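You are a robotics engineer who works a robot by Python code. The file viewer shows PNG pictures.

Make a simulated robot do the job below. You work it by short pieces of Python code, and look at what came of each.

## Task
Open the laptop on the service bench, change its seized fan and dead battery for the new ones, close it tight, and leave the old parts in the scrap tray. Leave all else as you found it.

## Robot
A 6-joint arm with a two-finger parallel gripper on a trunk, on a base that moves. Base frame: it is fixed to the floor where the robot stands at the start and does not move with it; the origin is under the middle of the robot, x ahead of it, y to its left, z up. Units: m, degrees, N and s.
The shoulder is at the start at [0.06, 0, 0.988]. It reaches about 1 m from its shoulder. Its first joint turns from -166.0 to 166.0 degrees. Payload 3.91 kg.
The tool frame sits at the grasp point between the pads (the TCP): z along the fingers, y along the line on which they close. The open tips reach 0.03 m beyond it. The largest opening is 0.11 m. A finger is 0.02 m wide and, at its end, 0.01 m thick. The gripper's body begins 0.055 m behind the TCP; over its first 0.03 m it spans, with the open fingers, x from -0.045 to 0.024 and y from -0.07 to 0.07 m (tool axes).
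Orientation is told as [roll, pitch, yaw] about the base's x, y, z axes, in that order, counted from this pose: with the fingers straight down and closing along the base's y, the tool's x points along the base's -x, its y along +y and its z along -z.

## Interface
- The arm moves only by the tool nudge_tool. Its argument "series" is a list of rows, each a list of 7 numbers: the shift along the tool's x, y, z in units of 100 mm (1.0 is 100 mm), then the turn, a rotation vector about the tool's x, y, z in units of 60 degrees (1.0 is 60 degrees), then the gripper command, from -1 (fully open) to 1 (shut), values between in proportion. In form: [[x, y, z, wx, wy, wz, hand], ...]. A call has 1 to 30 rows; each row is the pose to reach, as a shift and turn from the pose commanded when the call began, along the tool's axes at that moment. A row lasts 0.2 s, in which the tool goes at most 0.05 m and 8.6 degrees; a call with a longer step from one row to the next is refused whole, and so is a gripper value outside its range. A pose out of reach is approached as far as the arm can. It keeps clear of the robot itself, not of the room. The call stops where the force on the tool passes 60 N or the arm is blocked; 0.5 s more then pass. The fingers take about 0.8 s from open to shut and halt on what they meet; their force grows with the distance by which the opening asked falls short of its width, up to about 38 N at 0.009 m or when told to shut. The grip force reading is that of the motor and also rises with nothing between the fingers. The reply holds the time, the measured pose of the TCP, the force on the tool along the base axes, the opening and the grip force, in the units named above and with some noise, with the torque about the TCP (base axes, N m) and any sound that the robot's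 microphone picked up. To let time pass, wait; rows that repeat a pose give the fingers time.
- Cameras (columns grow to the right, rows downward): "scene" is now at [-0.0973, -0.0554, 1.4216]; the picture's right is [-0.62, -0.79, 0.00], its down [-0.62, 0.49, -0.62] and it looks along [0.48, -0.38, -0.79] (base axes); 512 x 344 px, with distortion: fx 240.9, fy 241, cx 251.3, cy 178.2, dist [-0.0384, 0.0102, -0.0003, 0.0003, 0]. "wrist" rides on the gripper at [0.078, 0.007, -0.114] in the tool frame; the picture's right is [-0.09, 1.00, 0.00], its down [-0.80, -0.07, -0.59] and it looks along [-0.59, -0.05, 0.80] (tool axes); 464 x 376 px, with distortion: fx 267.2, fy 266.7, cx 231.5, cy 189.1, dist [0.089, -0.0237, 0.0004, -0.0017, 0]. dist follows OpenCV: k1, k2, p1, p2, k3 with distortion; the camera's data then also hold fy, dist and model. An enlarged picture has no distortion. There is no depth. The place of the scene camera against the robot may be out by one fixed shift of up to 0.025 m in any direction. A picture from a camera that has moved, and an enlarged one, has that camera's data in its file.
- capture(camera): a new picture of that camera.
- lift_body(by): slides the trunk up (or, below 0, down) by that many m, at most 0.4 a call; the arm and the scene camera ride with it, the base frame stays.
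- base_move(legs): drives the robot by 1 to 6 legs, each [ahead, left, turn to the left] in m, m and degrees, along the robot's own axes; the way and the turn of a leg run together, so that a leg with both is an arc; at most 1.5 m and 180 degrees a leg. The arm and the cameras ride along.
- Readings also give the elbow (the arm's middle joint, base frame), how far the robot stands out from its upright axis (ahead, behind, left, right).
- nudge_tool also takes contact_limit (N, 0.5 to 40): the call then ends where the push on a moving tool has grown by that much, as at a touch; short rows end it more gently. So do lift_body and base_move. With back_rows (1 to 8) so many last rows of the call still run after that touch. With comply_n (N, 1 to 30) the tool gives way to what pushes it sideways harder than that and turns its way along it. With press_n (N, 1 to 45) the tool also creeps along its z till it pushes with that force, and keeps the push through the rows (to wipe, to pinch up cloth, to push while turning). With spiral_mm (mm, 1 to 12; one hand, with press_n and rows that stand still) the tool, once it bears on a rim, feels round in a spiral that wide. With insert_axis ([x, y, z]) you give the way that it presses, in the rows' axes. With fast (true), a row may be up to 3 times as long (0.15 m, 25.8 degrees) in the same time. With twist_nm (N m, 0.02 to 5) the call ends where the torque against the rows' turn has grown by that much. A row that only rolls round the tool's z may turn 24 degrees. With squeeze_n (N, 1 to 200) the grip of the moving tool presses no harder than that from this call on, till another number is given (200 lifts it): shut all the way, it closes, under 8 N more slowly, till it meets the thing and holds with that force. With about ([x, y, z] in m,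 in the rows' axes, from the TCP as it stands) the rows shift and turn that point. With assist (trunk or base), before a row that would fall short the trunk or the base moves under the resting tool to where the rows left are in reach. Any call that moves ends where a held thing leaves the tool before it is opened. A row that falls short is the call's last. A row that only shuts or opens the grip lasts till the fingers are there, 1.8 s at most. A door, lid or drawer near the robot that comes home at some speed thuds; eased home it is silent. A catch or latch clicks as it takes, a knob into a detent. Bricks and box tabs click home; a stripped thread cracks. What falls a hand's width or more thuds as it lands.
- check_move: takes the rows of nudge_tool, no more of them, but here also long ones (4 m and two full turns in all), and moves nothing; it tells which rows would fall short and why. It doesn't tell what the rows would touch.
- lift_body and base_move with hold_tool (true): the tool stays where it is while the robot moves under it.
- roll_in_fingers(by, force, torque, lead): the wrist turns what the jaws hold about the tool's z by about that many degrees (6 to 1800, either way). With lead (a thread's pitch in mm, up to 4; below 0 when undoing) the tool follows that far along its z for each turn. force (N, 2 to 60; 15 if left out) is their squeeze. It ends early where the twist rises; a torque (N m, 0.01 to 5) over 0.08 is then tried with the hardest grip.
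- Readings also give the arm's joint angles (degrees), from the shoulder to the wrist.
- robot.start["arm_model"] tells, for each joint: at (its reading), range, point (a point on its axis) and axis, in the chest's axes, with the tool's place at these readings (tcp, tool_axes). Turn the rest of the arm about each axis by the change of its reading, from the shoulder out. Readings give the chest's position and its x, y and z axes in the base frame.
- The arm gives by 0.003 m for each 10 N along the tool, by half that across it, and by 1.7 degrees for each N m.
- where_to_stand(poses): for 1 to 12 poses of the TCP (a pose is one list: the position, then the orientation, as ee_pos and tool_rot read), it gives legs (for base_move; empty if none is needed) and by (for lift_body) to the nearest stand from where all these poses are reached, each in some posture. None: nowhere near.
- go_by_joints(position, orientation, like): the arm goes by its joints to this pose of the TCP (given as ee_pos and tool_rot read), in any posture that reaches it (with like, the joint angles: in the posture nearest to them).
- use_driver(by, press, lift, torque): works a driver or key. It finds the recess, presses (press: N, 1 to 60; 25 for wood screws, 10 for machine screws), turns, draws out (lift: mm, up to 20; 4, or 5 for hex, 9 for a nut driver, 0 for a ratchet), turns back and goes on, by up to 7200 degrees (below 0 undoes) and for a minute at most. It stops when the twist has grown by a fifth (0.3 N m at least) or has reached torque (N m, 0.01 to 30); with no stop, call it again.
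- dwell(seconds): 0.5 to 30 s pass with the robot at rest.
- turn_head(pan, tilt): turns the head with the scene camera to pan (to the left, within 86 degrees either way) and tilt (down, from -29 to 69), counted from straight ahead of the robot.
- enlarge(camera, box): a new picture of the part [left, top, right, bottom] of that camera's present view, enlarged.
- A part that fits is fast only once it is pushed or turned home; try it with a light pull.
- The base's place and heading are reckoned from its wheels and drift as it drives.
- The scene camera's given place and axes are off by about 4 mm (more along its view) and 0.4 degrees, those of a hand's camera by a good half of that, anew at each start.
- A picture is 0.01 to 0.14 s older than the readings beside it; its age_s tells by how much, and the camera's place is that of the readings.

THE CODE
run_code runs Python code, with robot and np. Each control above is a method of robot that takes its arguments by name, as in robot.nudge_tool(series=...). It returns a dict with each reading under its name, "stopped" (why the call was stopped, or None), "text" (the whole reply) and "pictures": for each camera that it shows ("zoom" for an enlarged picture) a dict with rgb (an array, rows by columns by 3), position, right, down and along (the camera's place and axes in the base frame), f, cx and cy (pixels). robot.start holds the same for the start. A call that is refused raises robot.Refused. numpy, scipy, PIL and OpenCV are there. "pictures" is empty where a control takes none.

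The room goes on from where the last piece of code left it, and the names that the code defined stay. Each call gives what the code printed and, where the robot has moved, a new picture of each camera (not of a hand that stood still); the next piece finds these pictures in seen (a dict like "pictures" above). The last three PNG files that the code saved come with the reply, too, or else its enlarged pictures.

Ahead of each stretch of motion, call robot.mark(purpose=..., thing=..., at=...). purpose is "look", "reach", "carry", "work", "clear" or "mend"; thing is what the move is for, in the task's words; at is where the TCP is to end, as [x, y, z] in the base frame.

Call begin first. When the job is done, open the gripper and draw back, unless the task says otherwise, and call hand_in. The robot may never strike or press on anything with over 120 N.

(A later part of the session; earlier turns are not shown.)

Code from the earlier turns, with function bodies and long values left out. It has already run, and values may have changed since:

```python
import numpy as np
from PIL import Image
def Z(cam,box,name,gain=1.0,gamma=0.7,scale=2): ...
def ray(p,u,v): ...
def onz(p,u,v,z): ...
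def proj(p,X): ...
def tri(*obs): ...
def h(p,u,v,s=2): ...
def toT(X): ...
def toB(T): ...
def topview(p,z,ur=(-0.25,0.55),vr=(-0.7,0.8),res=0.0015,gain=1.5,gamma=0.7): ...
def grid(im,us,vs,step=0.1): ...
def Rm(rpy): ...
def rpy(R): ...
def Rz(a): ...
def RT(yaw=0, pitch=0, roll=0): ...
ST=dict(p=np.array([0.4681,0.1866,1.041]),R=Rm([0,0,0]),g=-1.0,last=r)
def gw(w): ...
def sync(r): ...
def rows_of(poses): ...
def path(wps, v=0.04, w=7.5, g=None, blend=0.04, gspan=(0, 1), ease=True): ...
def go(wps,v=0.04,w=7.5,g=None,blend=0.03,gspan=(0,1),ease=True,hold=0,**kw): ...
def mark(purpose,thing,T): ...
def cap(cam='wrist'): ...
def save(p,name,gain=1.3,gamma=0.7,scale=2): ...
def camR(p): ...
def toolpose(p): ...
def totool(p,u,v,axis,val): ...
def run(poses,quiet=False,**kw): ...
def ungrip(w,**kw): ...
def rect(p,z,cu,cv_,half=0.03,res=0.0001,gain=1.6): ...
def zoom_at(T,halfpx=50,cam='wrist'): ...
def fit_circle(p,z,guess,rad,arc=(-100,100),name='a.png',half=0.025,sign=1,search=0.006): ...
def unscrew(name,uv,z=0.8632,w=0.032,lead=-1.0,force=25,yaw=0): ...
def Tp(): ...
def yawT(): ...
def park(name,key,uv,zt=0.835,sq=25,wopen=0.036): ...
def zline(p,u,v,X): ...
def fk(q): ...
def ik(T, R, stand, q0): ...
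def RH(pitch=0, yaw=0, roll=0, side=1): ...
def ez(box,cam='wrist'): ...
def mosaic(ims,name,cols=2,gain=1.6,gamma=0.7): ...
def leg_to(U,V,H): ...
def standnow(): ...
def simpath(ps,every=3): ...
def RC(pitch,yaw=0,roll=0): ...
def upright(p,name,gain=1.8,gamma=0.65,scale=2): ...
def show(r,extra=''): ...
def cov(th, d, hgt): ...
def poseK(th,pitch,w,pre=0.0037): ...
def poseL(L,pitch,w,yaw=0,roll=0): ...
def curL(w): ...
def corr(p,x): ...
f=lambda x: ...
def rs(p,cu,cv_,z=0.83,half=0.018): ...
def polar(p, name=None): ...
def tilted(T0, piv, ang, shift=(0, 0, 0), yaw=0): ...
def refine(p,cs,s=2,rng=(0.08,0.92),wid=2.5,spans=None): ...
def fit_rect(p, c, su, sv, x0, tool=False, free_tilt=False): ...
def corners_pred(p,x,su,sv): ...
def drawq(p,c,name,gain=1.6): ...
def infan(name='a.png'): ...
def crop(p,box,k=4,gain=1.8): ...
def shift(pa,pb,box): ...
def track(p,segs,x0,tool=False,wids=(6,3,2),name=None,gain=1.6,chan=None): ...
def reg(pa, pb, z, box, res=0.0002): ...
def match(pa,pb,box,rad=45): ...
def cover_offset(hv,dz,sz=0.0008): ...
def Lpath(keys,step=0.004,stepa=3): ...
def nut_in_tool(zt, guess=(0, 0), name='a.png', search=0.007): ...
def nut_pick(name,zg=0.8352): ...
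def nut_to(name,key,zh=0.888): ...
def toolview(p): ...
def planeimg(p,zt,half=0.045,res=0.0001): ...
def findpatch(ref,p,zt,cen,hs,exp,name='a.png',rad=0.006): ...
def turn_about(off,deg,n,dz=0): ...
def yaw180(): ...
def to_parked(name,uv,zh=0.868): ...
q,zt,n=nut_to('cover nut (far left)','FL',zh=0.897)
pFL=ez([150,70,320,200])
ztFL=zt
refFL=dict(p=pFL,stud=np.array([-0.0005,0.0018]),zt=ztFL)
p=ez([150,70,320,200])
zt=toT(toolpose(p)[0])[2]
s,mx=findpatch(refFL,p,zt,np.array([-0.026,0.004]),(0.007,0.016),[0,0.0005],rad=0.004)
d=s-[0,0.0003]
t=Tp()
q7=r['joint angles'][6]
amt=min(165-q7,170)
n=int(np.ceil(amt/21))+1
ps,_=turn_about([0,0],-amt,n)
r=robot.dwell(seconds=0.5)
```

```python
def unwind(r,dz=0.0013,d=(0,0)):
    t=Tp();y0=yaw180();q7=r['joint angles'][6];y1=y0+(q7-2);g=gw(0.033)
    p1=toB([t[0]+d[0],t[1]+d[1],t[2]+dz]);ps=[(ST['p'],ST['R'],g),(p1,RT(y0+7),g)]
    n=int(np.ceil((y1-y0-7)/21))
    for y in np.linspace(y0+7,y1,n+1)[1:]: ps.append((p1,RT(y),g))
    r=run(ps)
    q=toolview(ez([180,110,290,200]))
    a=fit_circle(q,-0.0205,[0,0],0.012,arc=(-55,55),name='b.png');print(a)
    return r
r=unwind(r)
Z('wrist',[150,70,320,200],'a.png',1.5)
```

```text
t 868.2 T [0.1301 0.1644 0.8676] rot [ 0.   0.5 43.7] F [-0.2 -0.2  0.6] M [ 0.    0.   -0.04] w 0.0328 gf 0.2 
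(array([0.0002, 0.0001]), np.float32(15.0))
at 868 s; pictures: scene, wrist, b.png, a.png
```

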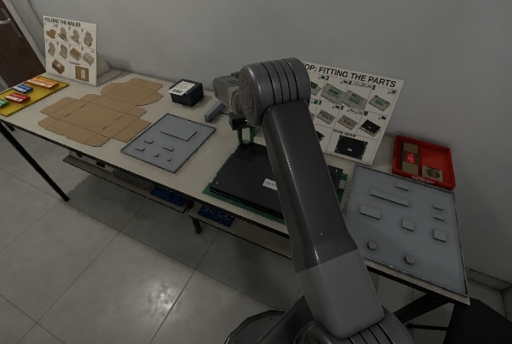

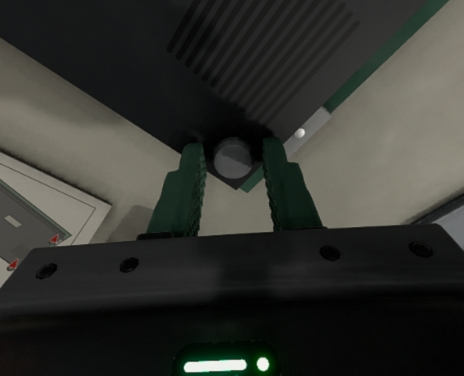

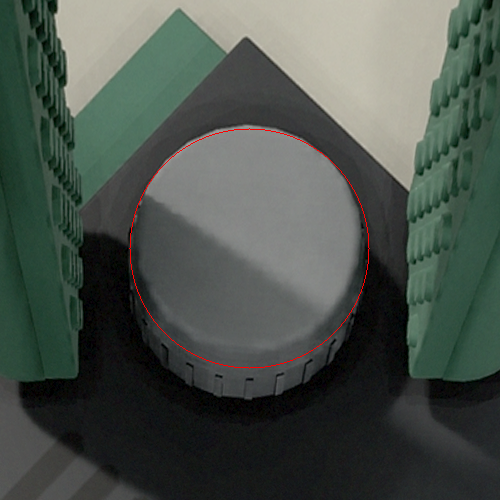

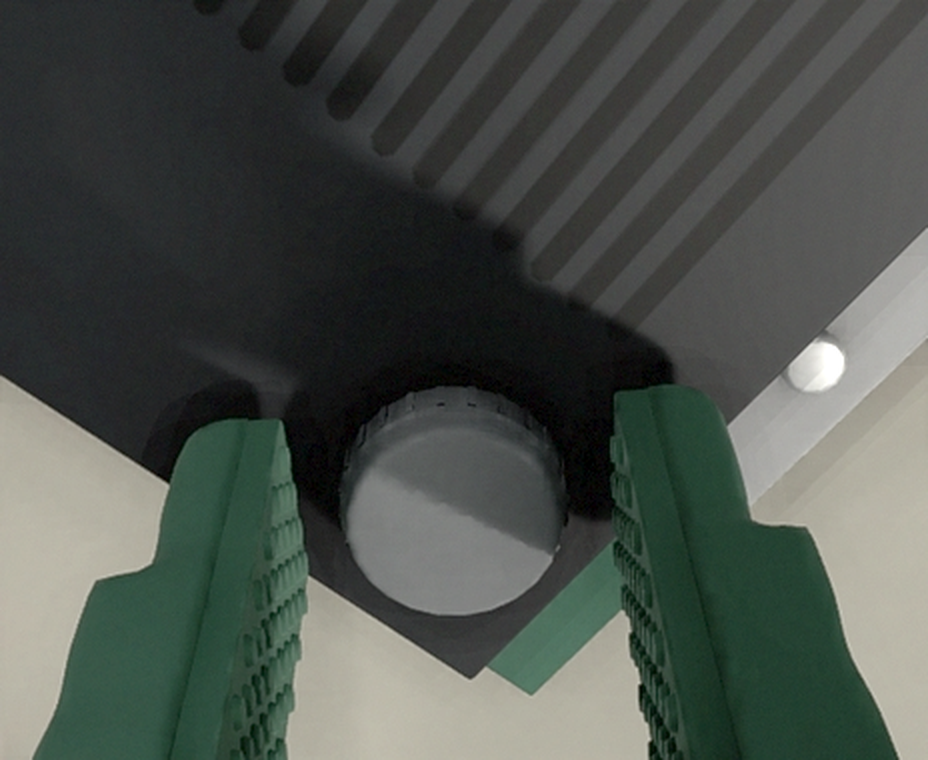

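```python
def tighten(maxcalls=2):
    tot=0
    for k in range(maxcalls):
        r=robot.roll_in_fingers(by=1800 if k==0 else 900,force=25,torque=0.35,lead=0.7);sync(r);ST['g']=gw(r['grip_width']);show(r)
        q=toolview(ez([180,110,290,200]));c,sc=fit_circle(q,-0.0205,[0,0],0.012,arc=(-55,55),name=None);print(c,sc)
        if r['stopped'] or 'stopped' in r['text']: break
        if sc>8 and np.abs(c).max()>0.003: break
    return r
r=tighten()
Z('wrist',[150,70,320,200],'a.png',1.5)
```

```text
t 935.8 T [0.1313 0.1646 0.8641] rot [  -1.1   -0.2 -107.9] Fm [ 0.   0.3 -0.1] M [0.   0.02 0.03] w 0.035 gf 0.1 
   > fingers rolled: 1230.0
   > strokes: 8
[-0.0008 -0.0003] 15.0
t 970.9 T [0.1322 0.1658 0.865 ] rot [ -0.7   0.6 -71.2] Fm [ 0.2 -0.  -0.1] M [-0.03  0.01 -0.02] w 0.035 gf 0.0 
   > fingers rolled: 320.0
   > strokes: 4
   > stopped: the twist at the wrist rose to the torque asked for
[-0.0008  0.0001] 15.0
at 971 s; pictures: scene, wrist, a.png
```

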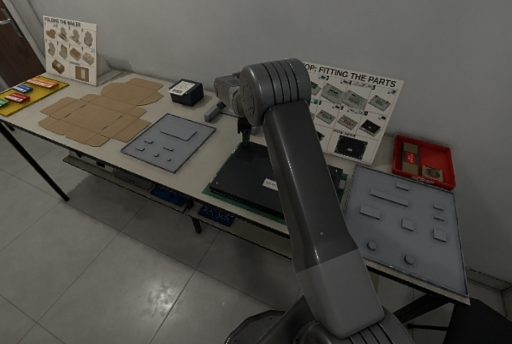

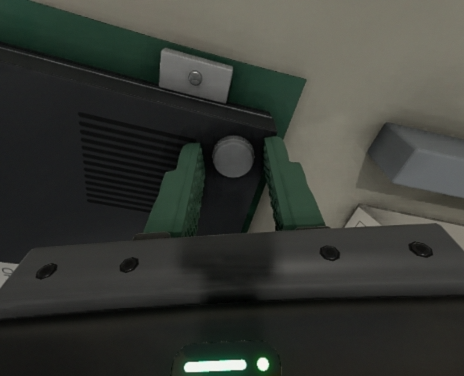

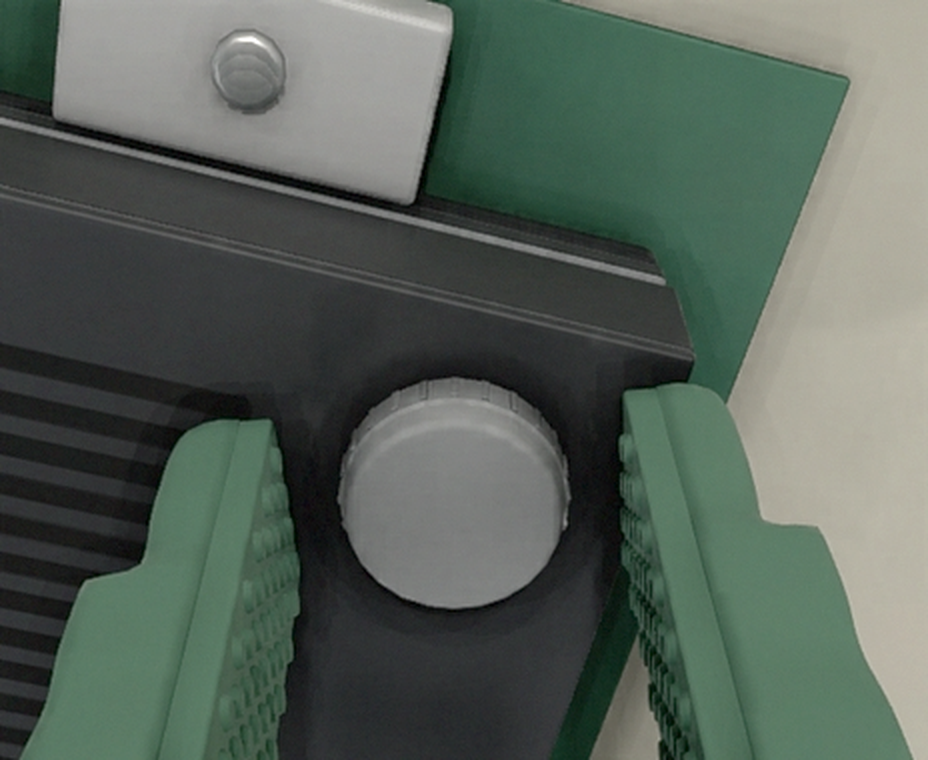

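```python
r=to_parked('cover nut (far right)',(-0.09,-0.33))
q=nut_in_tool(0);zt=0.815-toT(toolpose(cap())[0])[2];print(fit_circle(q,zt,[0,0],0.012,name='a.png'))
```

```text
t 975.7 T [-0.0889 -0.3291  0.8699] rot [ 0.3 -0.1 -0.1] Fm [0.1 0.  0.1] M [-0.01 -0.    0.03] w 0.035 gf 0.0 
(array([ 0.0003, -0.0028]), np.float32(11.20061))
at 976 s; pictures: scene, wrist, a.png
```

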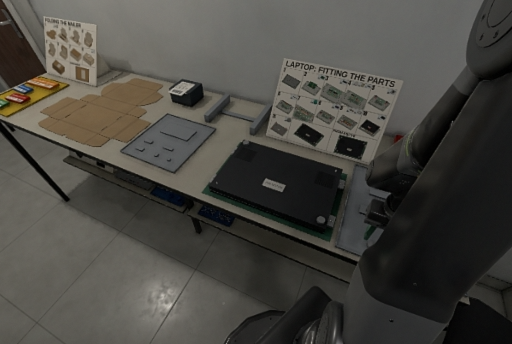

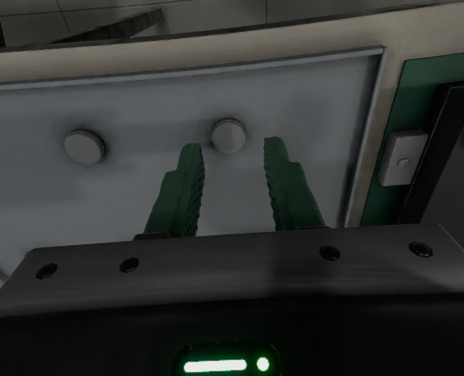

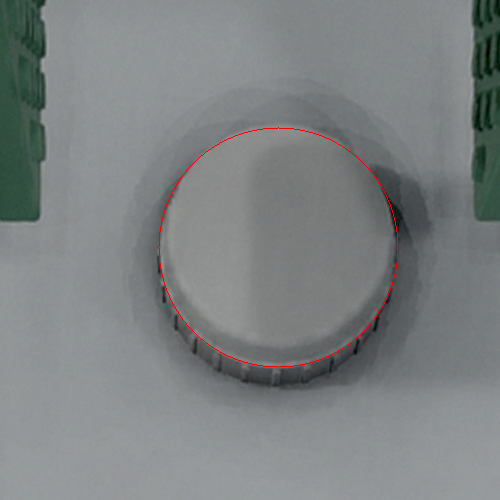

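```python
t=Tp()[:2]+[0.0018,-0.0018]
r=go([(toB([*t,0.8432]),RT(0)),(toB([*t,0.8343]),RT(0))],v=0.012,blend=0.003,hold=1)
q=toolview(ez([180,110,290,200]));zt=toT(toolpose(cap())[0])[2]
c,sc=fit_circle(q,-0.0205,[0,0],0.012,arc=(-55,55),name='a.png');print(zt,c,sc)
```

```text
t 977.1 T [-0.0886 -0.3338  0.8342] rot [ 0.2 -0.1 -0.1] F [1.5 1.1 4.8] M [-0.1  -0.01  0.01] w 0.0349 gf 0.1 
0.8339042274038799 [-0.0006  0.0014] 3.1012278
at 977 s; pictures: scene, wrist, a.png
```

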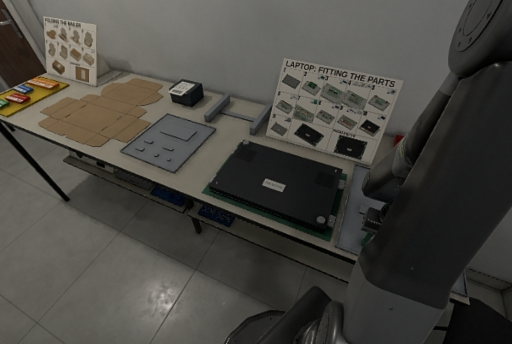

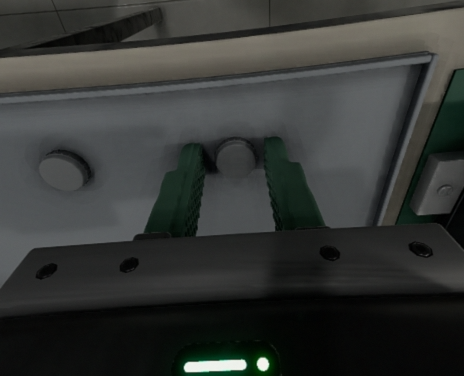

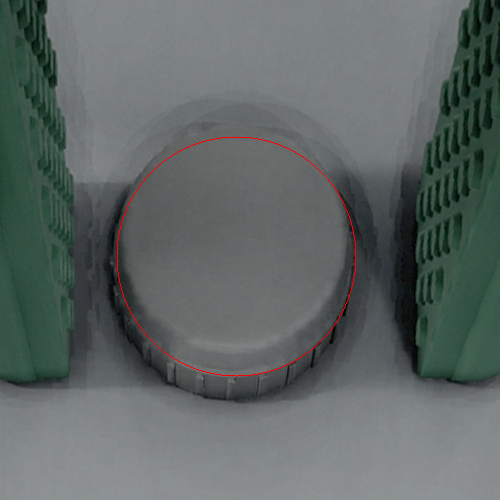

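```python
t=Tp()+[-0.0003,0.001,0.0023]
r=run([(toB(t),ST['R'],ST['g'])]+[(toB(t),ST['R'],1.0)]*3,squeeze_n=25)
assert 0.021<r['grip_width']<0.025
q,zt,n=nut_to('cover nut (far right)','FR',zh=0.899)
pFR=ez([150,70,320,200]);ztFR=zt;print(zt,fit_circle(q,-0.0205,[0,0],0.012,arc=(-55,55),sign=-1,name=None))
Image.fromarray(pFR['rgb']).save('b.png')
```

```text
t 978.6 T [-0.0884 -0.3308  0.8356] rot [ 0.1  0.1 -0.2] Fm [ 0.1  0.3 -0. ] M [-0.   -0.01  0.  ] w 0.023 gf 21.7 
t 982.0 T [ 0.1272 -0.1814  0.8982] rot [ 0.1  0.1 -0.2] Fm [ 0.  -0.2 -0.3] M [ 0.04 -0.    0.  ] w 0.023 gf 21.9 
held nut [-0.0038  0.0033] 3.0476906
0.898219962399445 (array([0.0009, 0.0002]), np.float32(15.0))
at 982 s; pictures: scene, wrist, a.png, b.png
```

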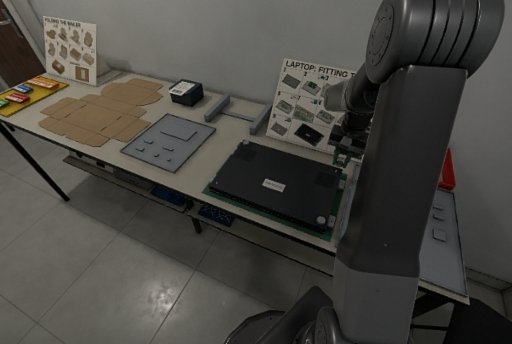

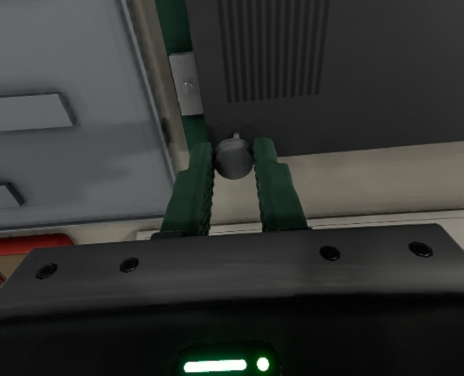

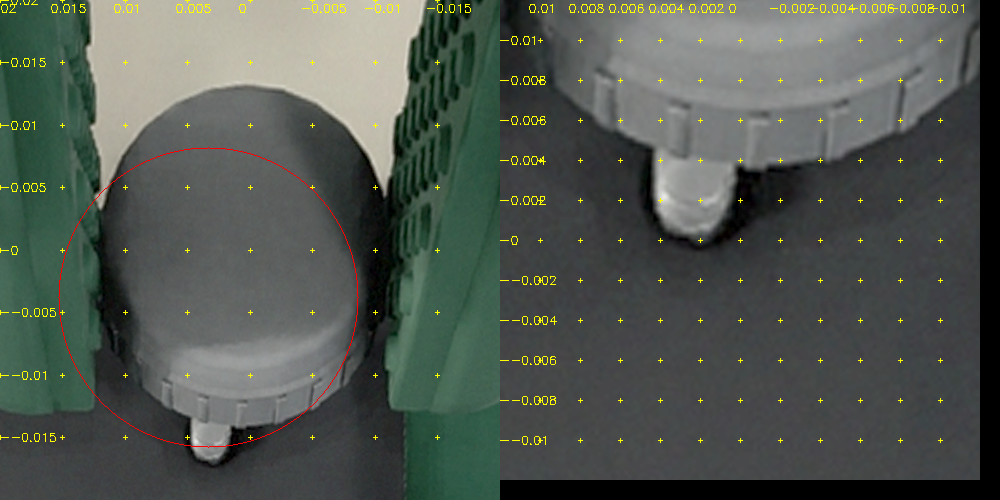

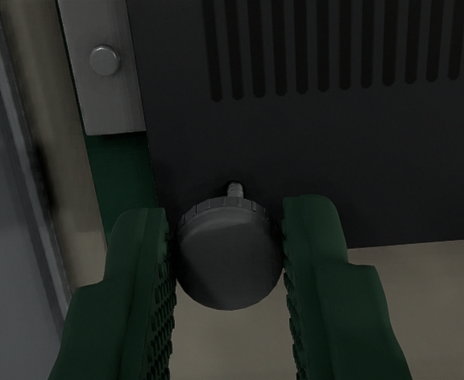

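```python
refFR=dict(p=pFR,stud=np.array([0.0042,0.0023]),zt=ztFR);nFR=np.array([0.0009,0.0003])
t=Tp()[:2]+[0.0038,0.0020]
r=go([(toB([*t,0.882]),RT(0)),(toB([*t,0.8715]),RT(0))],v=0.01,blend=0.003,hold=2)
p=ez([150,70,320,200]);zt=toT(toolpose(p)[0])[2];print(zt)
print(findpatch(refFR,p,zt,np.array([-0.026,0.001]),(0.006,0.012),nFR,rad=0.0024))
```

```text
t 983.5 T [ 0.132  -0.1762  0.8719] rot [ 0.1  0.1 -0.2] Fm [-0.2 -0.4 -0.3] M [-0.01  0.02  0.  ] w 0.023 gf 22.2 
0.8704857814598393
(array([-0.0007, -0.002 ]), 0.9401389360427856)
at 984 s; pictures: scene, wrist, a.png
```

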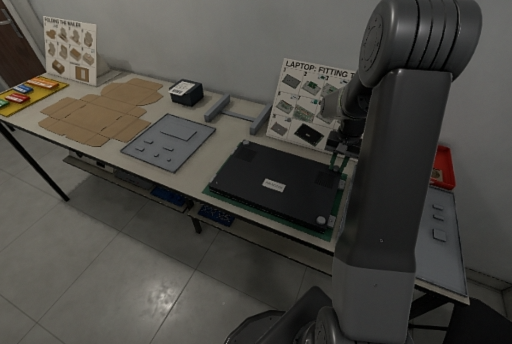

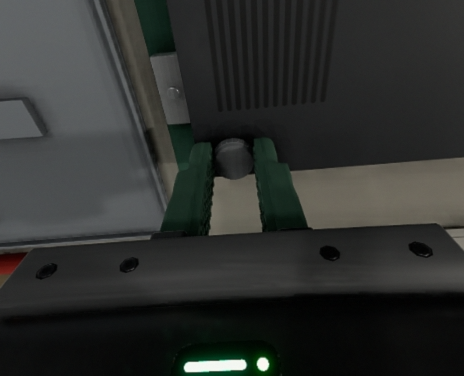

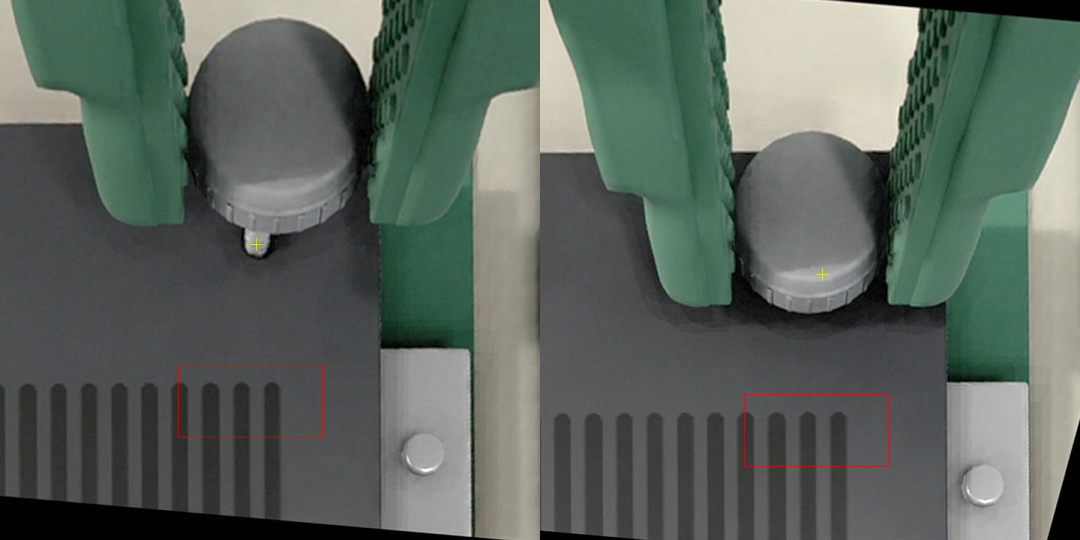

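```python
t=Tp()[:2]+[-0.0012,-0.0020]
r=go([(toB([*t,0.8703]),RT(0))],v=0.004,ease=False,hold=1)
p=ez([150,70,320,200]);zt=toT(toolpose(p)[0])[2];print(zt)
s,mx=findpatch(refFR,p,zt,np.array([-0.026,0.001]),(0.006,0.012),nFR-[0.0005,0.001],rad=0.0024);print(s,mx)
d=s-nFR
if np.abs(d).max()<0.001:
    r=go([(toB([*(t+0.5*d),0.8635]),None)],v=0.002,ease=False,contact_limit=3)
    Z('wrist',[150,70,320,200],'b.png',1.5)
```

```text
t 984.0 T [ 0.1319 -0.1785  0.8696] rot [ 0.2  0.1 -0.2] F [-0.7  0.1  2.4] M [0.02 0.02 0.03] w 0.023 gf 22.0 
0.8692549710575675
[-0.0003 -0.0008] 0.9571606516838074
at 984 s; pictures: scene, wrist, a.png
```

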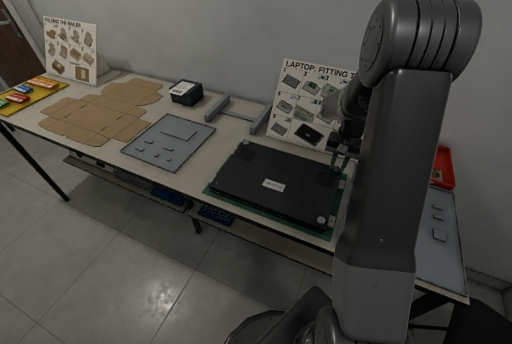

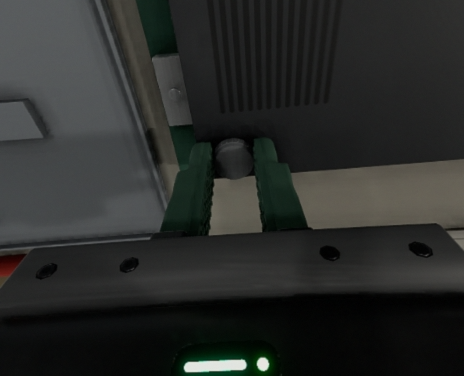

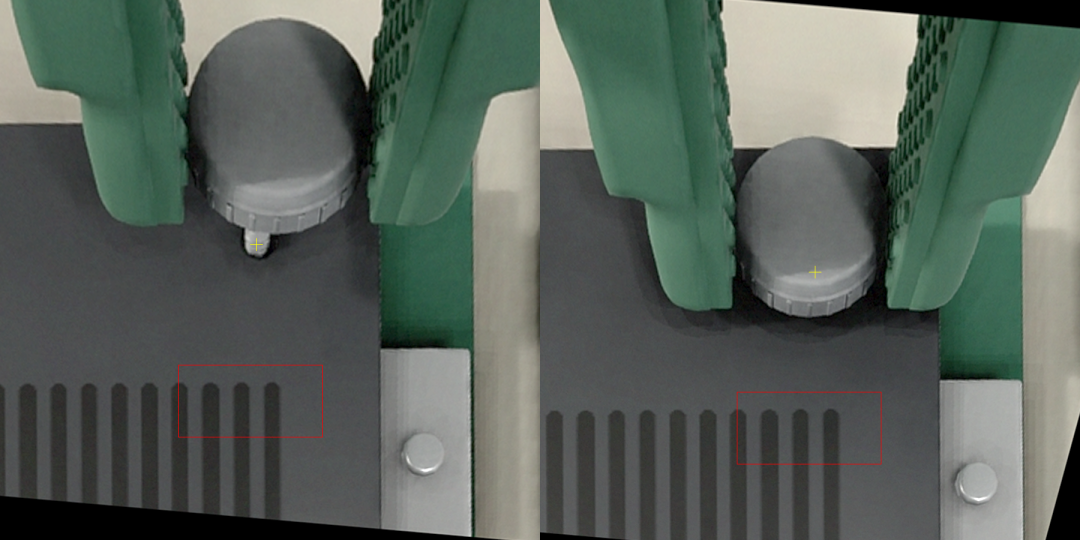

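```python
t=Tp()+[-0.0013,-0.0012,0.0002]
r=run([(toB(t),ST['R'],1.0)]*2)
p=ez([150,70,320,200]);zt=toT(toolpose(p)[0])[2];print(zt)
s,mx=findpatch(refFR,p,zt,np.array([-0.026,0.001]),(0.006,0.012),nFR-[0.0005,0.0005],rad=0.0024);print(s,mx)
d=s-nFR
if np.abs(d).max()<0.001:
    r=go([(toB([*(t[:2]+0.5*d),0.8645]),None)],v=0.002,ease=False,contact_limit=3)
    r=robot.dwell(seconds=0.5);show(r)
```

```text
t 984.7 T [ 0.1314 -0.1803  0.8692] rot [ 0.1  0.1 -0.2] F [ 0.9  0.5 -1. ] M [-0.04  0.04  0.04] w 0.023 gf 22.7 
0.870320016916525
[0.0013 0.0013] 0.956923246383667
t 985.9 T [ 0.1296 -0.1797  0.8663] rot [ 0.1  0.1 -0.2] F [-0.6 -0.6  0.3] M [0.02 0.01 0.01] w 0.023 gf 21.9 
   > stopped in row 4: the force on the tool changed by as much as was asked; the commanded pose now lies on the row's line, as far along as the tool got
t 986.4 T [ 0.1296 -0.1797  0.8663] rot [ 0.1  0.1 -0.2] Fm [-0.6 -0.6 -0.5] M [ 0.    0.02 -0.02] w 0.023 gf 22.3
at 986 s; pictures: scene, wrist, a.png
```

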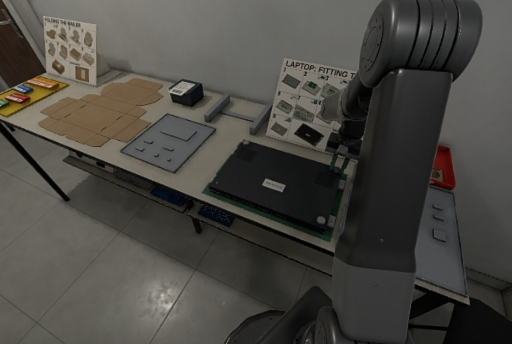

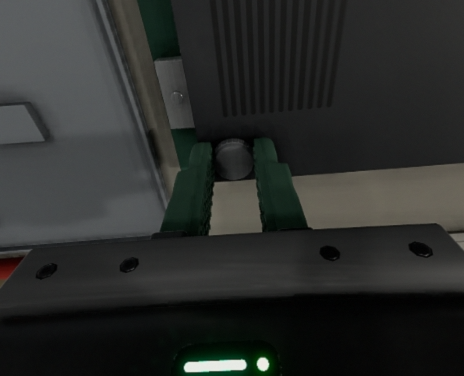

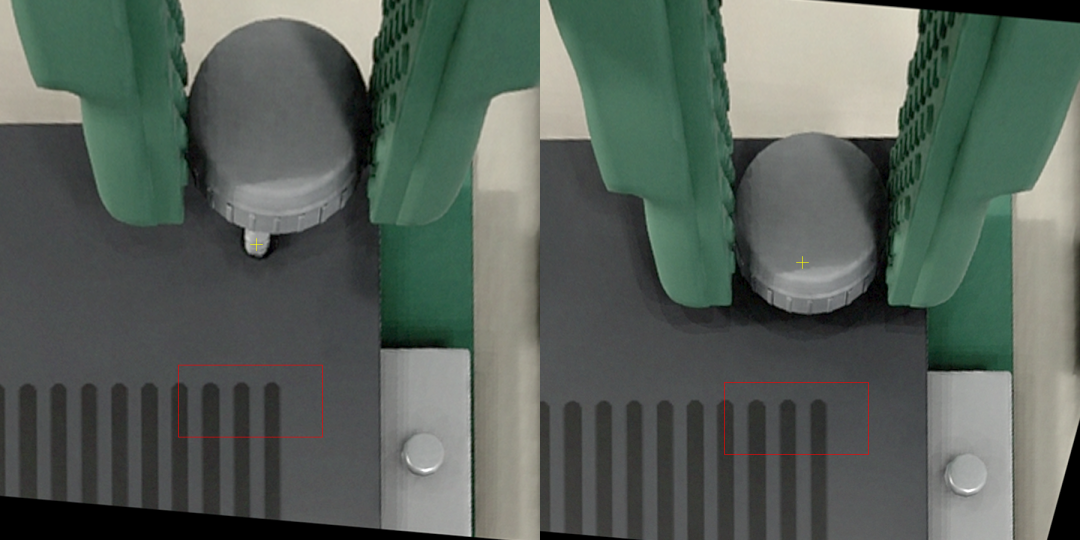

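```python
def start_thread(name,r,off):
    t=Tp();mark('work',name,[t[0],t[1],0.863])
    q7=r['joint angles'][6];amt=min(160-q7,170);n=int(np.ceil(amt/21))+1
    ps,_=turn_about([0,0],-amt,n)
    r=run(ps,press_n=4,twist_nm=0.2);print(amt);return r
r=start_thread('cover nut (far right)',r,nFR)
assert not r['stopped']
r=unwind(r,dz=0.002)
Z('wrist',[150,70,320,200],'a.png',1.5)
```

```text
t 988.5 T [ 0.133  -0.1791  0.8665] rot [   0.1    0.5 -141.7] F [4.9 3.  4.1] M [ 0.08 -0.16  0.01] w 0.023 gf 21.7 
141.6
t 991.8 T [ 0.13  -0.181  0.866] rot [-0.1  0.8 16.3] F [ 0.   0.2 -0.2] M [-0.   -0.02  0.02] w 0.0329 gf 0.1 
(array([0.0017, 0.001 ]), np.float32(15.0))
at 992 s; pictures: scene, wrist, b.png, a.png
```

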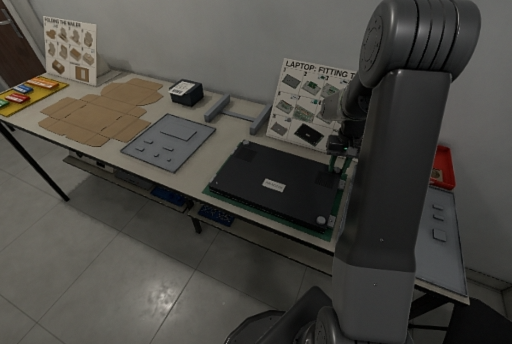

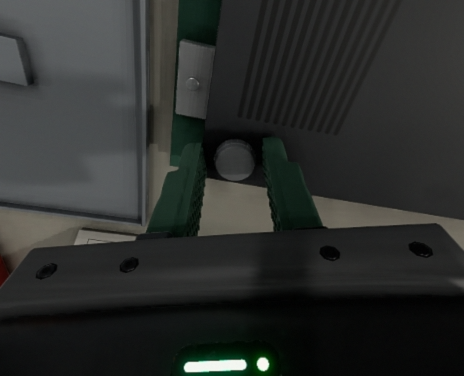

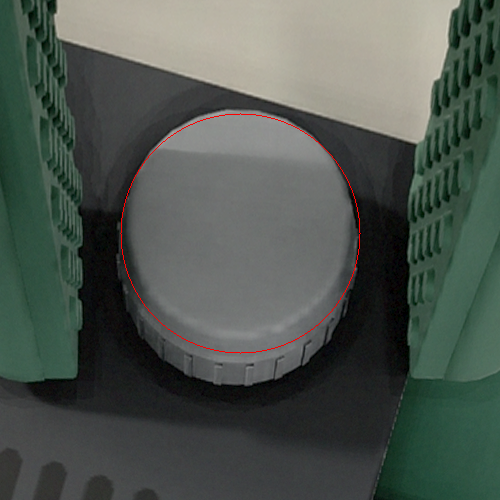

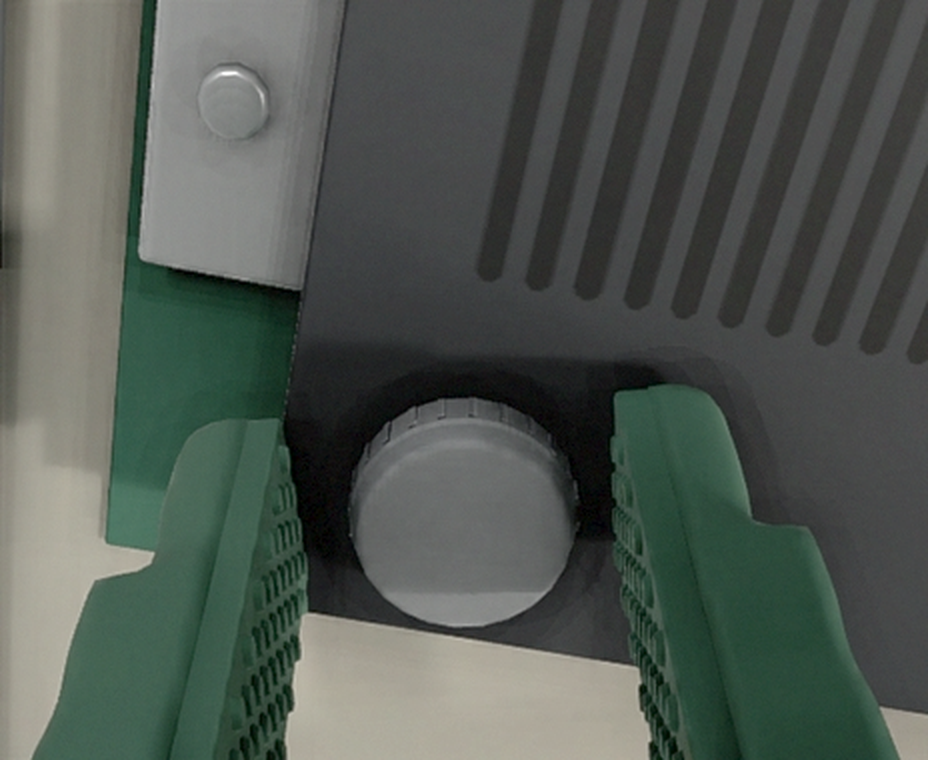

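```python
def centre(r,c,dz=0.0005):
    ST['R']=Rm(r['tool_rot']);y=yaw180();d=Rz(y)[:2,:2]@np.array(c)
    return run([(toB(Tp()+[*d,dz]),RT(y),ST['g'])])
r=centre(r,[0.0014,0.0005])
r=tighten()
Z('wrist',[150,70,320,200],'a.png',1.5)
```

```text
t 992.2 T [ 0.1317 -0.1784  0.8676] rot [-0.  -0.1 16.3] F [0.3 0.1 0.3] M [0.02 0.01 0.02] w 0.0329 gf 0.1 
t 1060.2 T [ 0.132  -0.1792  0.8666] rot [   0.7   -0.1 -134.1] Fm [-0.2  0.   0.1] M [ 0.02  0.01 -0.01] w 0.0352 gf 0.1 
   > fingers rolled: 1230.0
   > strokes: 8
[-0.0018  0.0003] 15.0
t 1093.1 T [ 0.1327 -0.1793  0.8673] rot [-0.3 -0.4 -6.4] Fm [-0.2  0.  -0.1] M [ 0.01 -0.05 -0.04] w 0.0348 gf 0.1 
   > fingers rolled: 232.0
   > strokes: 4
   > stopped: the twist at the wrist rose to the torque asked for
[-0.0027  0.0004] 15.0
at 1093 s; pictures: scene, wrist, a.png
```

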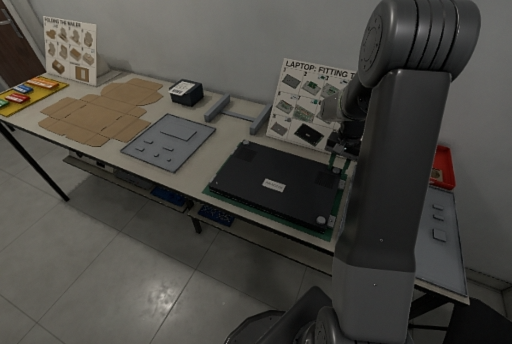

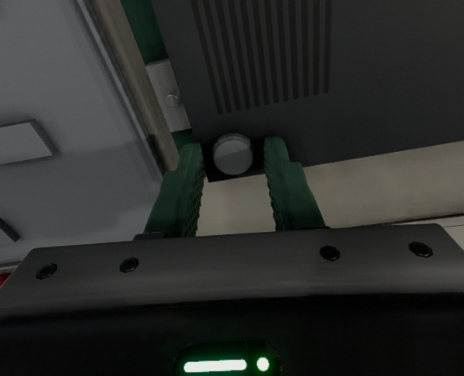

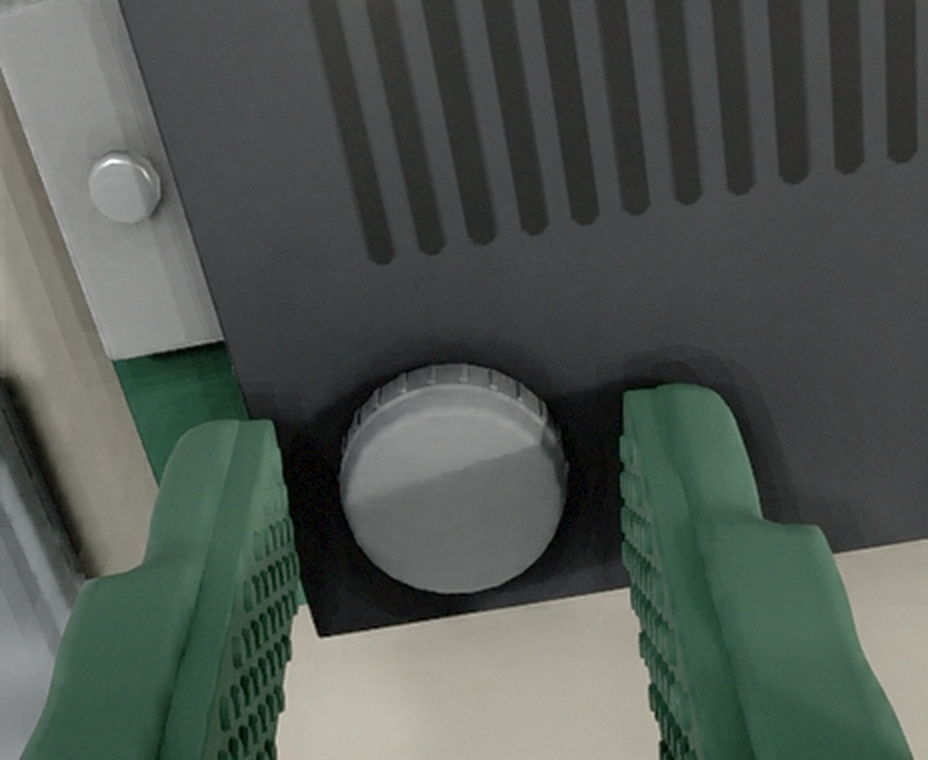

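```python
r=to_parked('cover nut (near left)',(-0.089,-0.43))
q=nut_in_tool(0);zs=np.mean([toT(toolpose(cap())[0])[2] for _ in range(5)]);print(zs,fit_circle(q,0.815-zs,[0,0],0.012,name='a.png'))
```

```text
t 1096.8 T [-0.0885 -0.4293  0.8626] rot [ 0.  -0.3 -0.2] Fm [-0.2  0.1  0.2] M [-0.02 -0.03 -0.04] w 0.0348 gf 0.0 
0.8631045116124432 (array([-0.0023,  0.0012]), np.float32(7.4614363))
at 1097 s; pictures: scene, wrist, a.png
```

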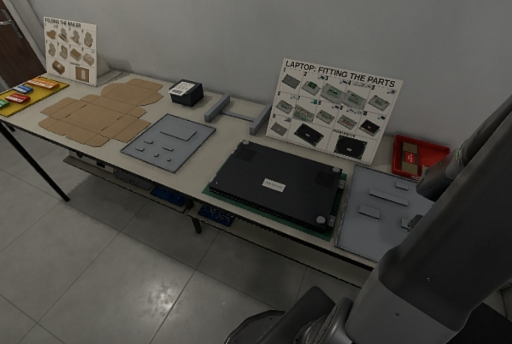

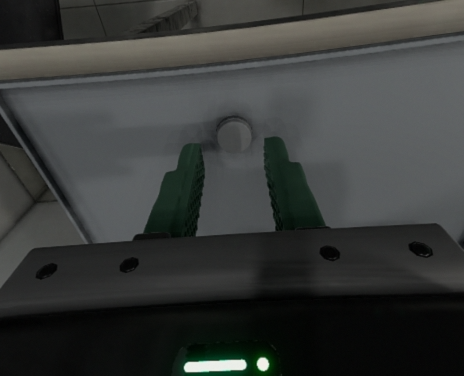

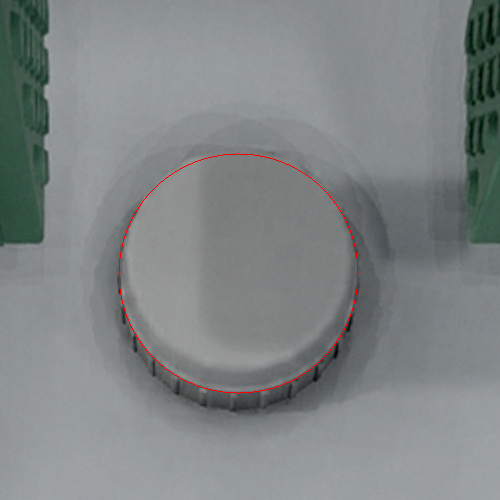

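```python
tt=Tp();ST['p']=toB([tt[0],tt[1],0.863])
t=tt[:2]+[-0.0008,0.0015]
r=go([(toB([*t,0.8435]),RT(0)),(toB([*t,0.8362]),RT(0))],v=0.012,blend=0.003,hold=1)
q=toolview(ez([180,110,290,200]));zs=np.mean([toT(toolpose(cap())[0])[2] for _ in range(5)])
c,sc=fit_circle(q,0.815-zs,[0,0],0.012,arc=(-55,55),name='a.png');print(zs,c,sc)
```

```text
t 1097.9 T [-0.0898 -0.4273  0.8369] rot [ 0.1 -0.3 -0.3] F [-0.2  0.5 -0.4] M [ 0.02 -0.05 -0.01] w 0.0348 gf 0.0 
0.8371990217584232 [ 0.0001 -0.0013] 5.5059457
at 1098 s; pictures: scene, wrist, a.png
```

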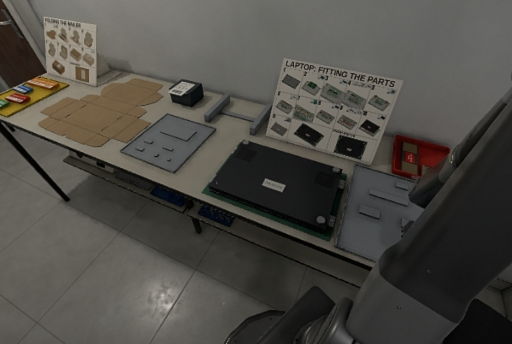

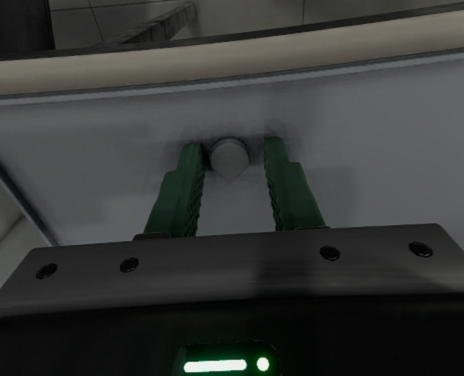

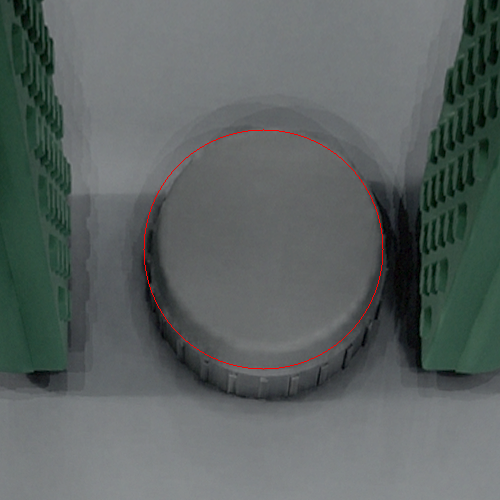

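```python
t=Tp()+[0.0002,-0.001,-0.001]
r=run([(toB(t),ST['R'],1.0)]*3,squeeze_n=25)
assert 0.021<r['grip_width']<0.025
q,zt,n=nut_to('cover nut (near left)','NL',zh=0.899)
pNL=ez([150,70,320,200]);ztNL=np.mean([toT(toolpose(cap())[0])[2] for _ in range(6)]);print(zt,ztNL,fit_circle(q,-0.021,[0,0],0.012,arc=(-55,55),sign=1,name=None))
Image.fromarray(pNL['rgb']).save('b.png')
```

```text
t 1099.0 T [-0.0891 -0.4304  0.8356] rot [ 0.1 -0.2  0.1] Fm [ 0.3  0.1 -0.1] M [ 0.01 -0.    0.  ] w 0.0231 gf 22.1 
t 1103.9 T [-0.0898  0.164   0.9005] rot [ 0.  -0.2  0.1] Fm [ 0.1  0.4 -0.2] M [-0.   -0.02  0.01] w 0.0229 gf 21.6 
held nut [0.0001 0.0004] 9.288624
0.9000336111840043 0.9000336111840043 (array([0.0003, 0.0006]), np.float32(10.835248))
at 1104 s; pictures: scene, wrist, a.png, b.png
```

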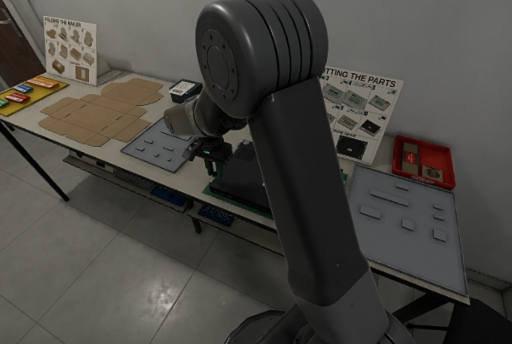

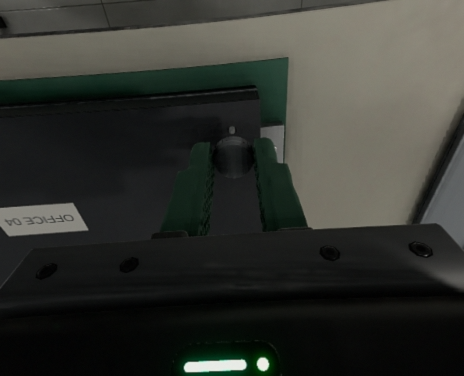

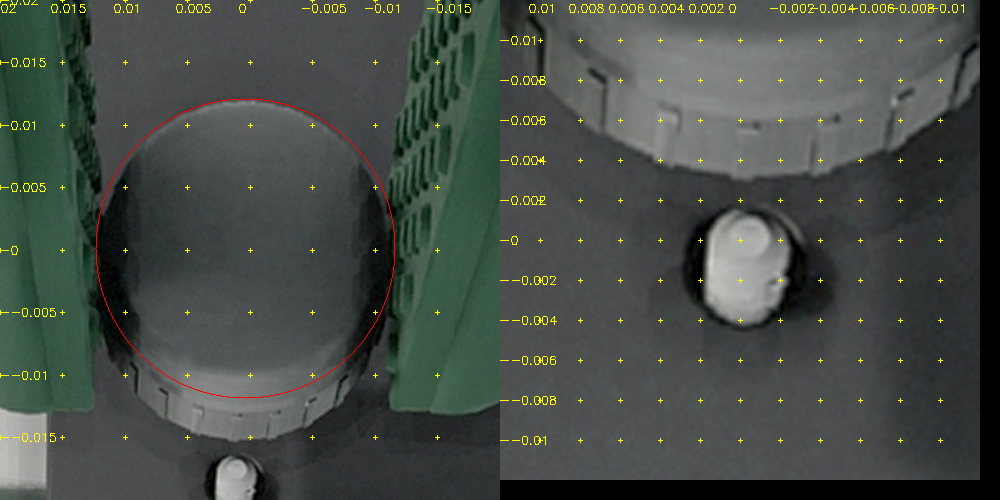

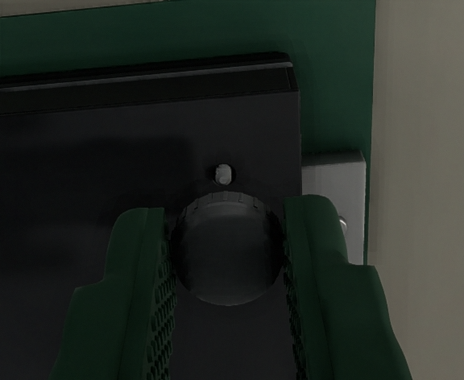

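```python
refNL=dict(p=pNL,stud=np.array([-0.0001,-0.0004]),zt=ztNL);nNL=np.array([0.0002,0.0005])
t=Tp()[:2]+[-0.0003,-0.0007]
r=go([(toB([*t,0.882]),RT(0)),(toB([*t,0.8712]),RT(0))],v=0.01,blend=0.003,hold=2)
p=ez([150,70,320,200]);zt=toT(toolpose(p)[0])[2];print(zt)
print(findpatch(refNL,p,zt,np.array([-0.019,0.018]),(0.0035,0.005),nNL,rad=0.003))
```

```text
t 1105.4 T [-0.0918  0.1625  0.8731] rot [ 0.  -0.2  0.2] Fm [-0.3  0.  -0.4] M [0.   0.01 0.01] w 0.0229 gf 21.5 
0.8729738048710486
(array([0.0017, 0.0008]), 0.8226702809333801)
at 1105 s; pictures: scene, wrist, a.png
```

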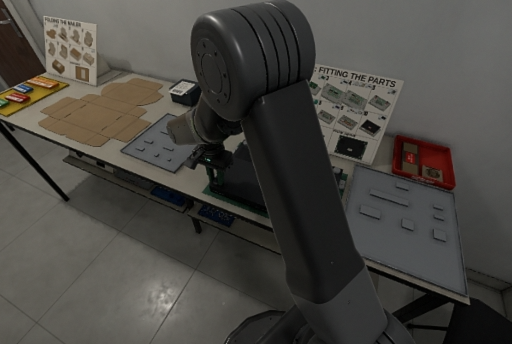

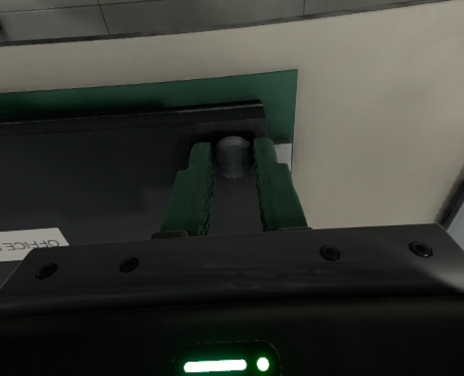

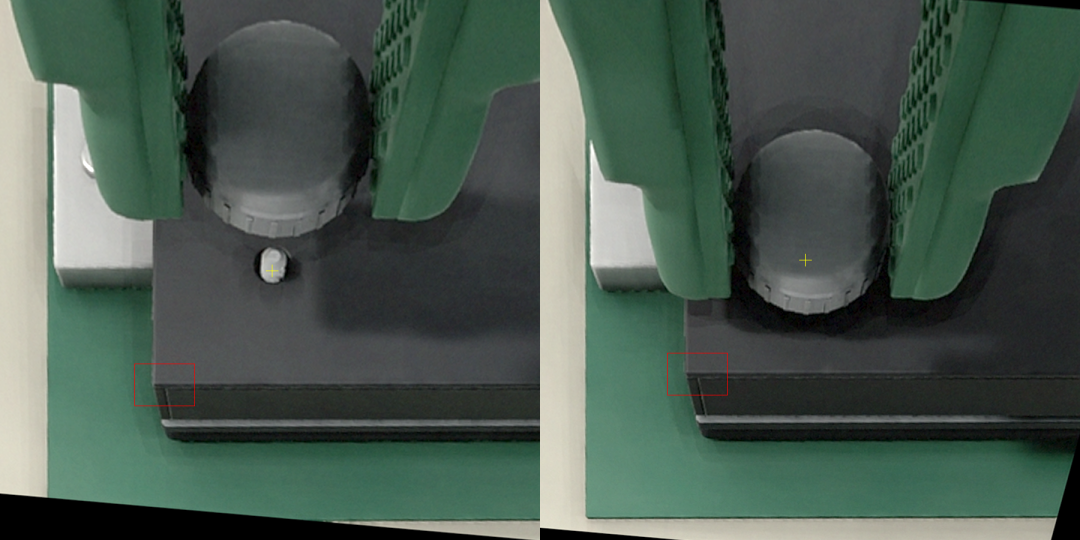

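```python
t=Tp()[:2]+[0.0014,0.0002]
r=go([(toB([*t,0.8692]),RT(0))],v=0.004,ease=False,hold=1)
p=ez([150,70,320,200]);zt=toT(toolpose(p)[0])[2];print(zt)
s,mx=findpatch(refNL,p,zt,np.array([-0.019,0.018]),(0.0035,0.005),nNL,rad=0.003);print(s,mx)
d=s-nNL
if np.abs(d).max()<0.001:
    r=go([(toB([*(t+0.5*d),0.8625]),None)],v=0.002,ease=False,contact_limit=3)
```

```text
t 1106.0 T [-0.0907  0.1632  0.871 ] rot [ 0.  -0.2  0.1] F [ 0.1  0.4 -0.2] M [ 0.01 -0.02  0.04] w 0.0229 gf 21.9 
0.8707462522595146
[ 0.0012 -0.0001] 0.8187950253486633
t 1107.2 T [-0.091   0.163   0.8676] rot [ 0.  -0.2  0.2] F [-2.4  0.2 -0.8] M [-0.03  0.05  0.01] w 0.0229 gf 21.8 
   > stopped in row 4: the force on the tool changed by as much as was asked; the commanded pose now lies on the row's line, as far along as the tool got
at 1107 s; pictures: scene, wrist, a.png
```

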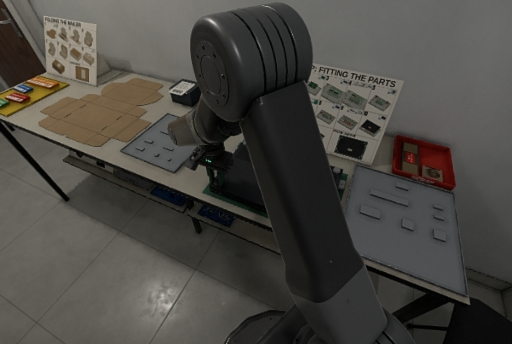

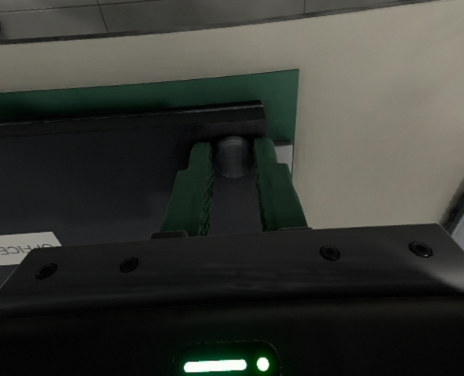

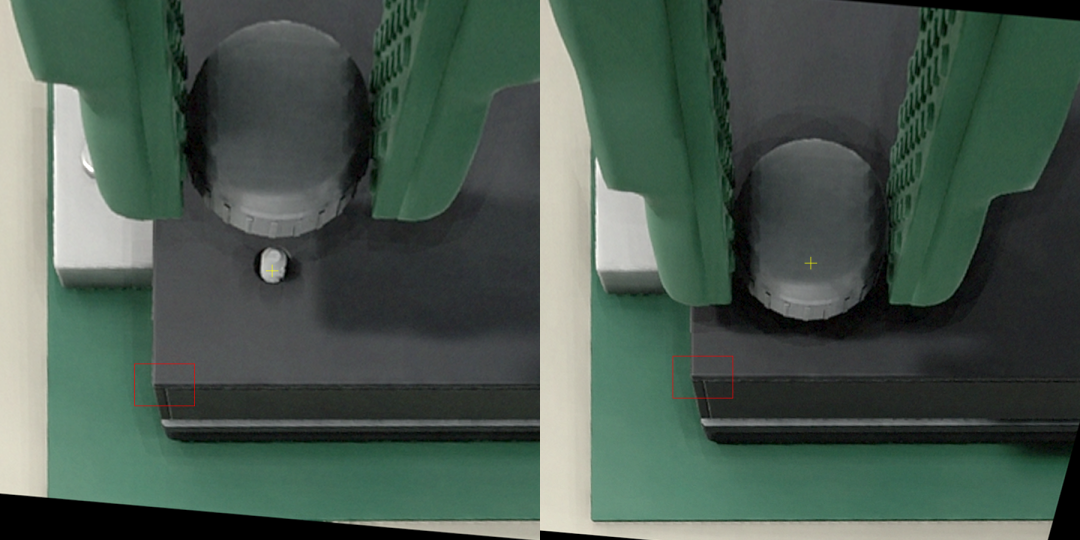

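```python
r=start_thread('cover nut (near left)',r,nNL)
assert not r['stopped']
r=unwind(r,dz=0.002)
Z('wrist',[150,70,320,200],'a.png',1.5)
```

```text
t 1108.8 T [-0.0893  0.1638  0.868 ] rot [  0.3  -0.1 -97.9] F [0.4 0.8 3.1] M [-0.02 -0.01  0.01] w 0.0229 gf 21.8 
98.0
t 1111.7 T [-0.0887  0.1634  0.8677] rot [ 0.   0.1 60.4] F [-0.2 -0.6  0.4] M [-0.02  0.01  0.02] w 0.0329 gf 0.1 
(array([-0.0016,  0.0008]), np.float32(15.0))
at 1112 s; pictures: scene, wrist, b.png, a.png
```

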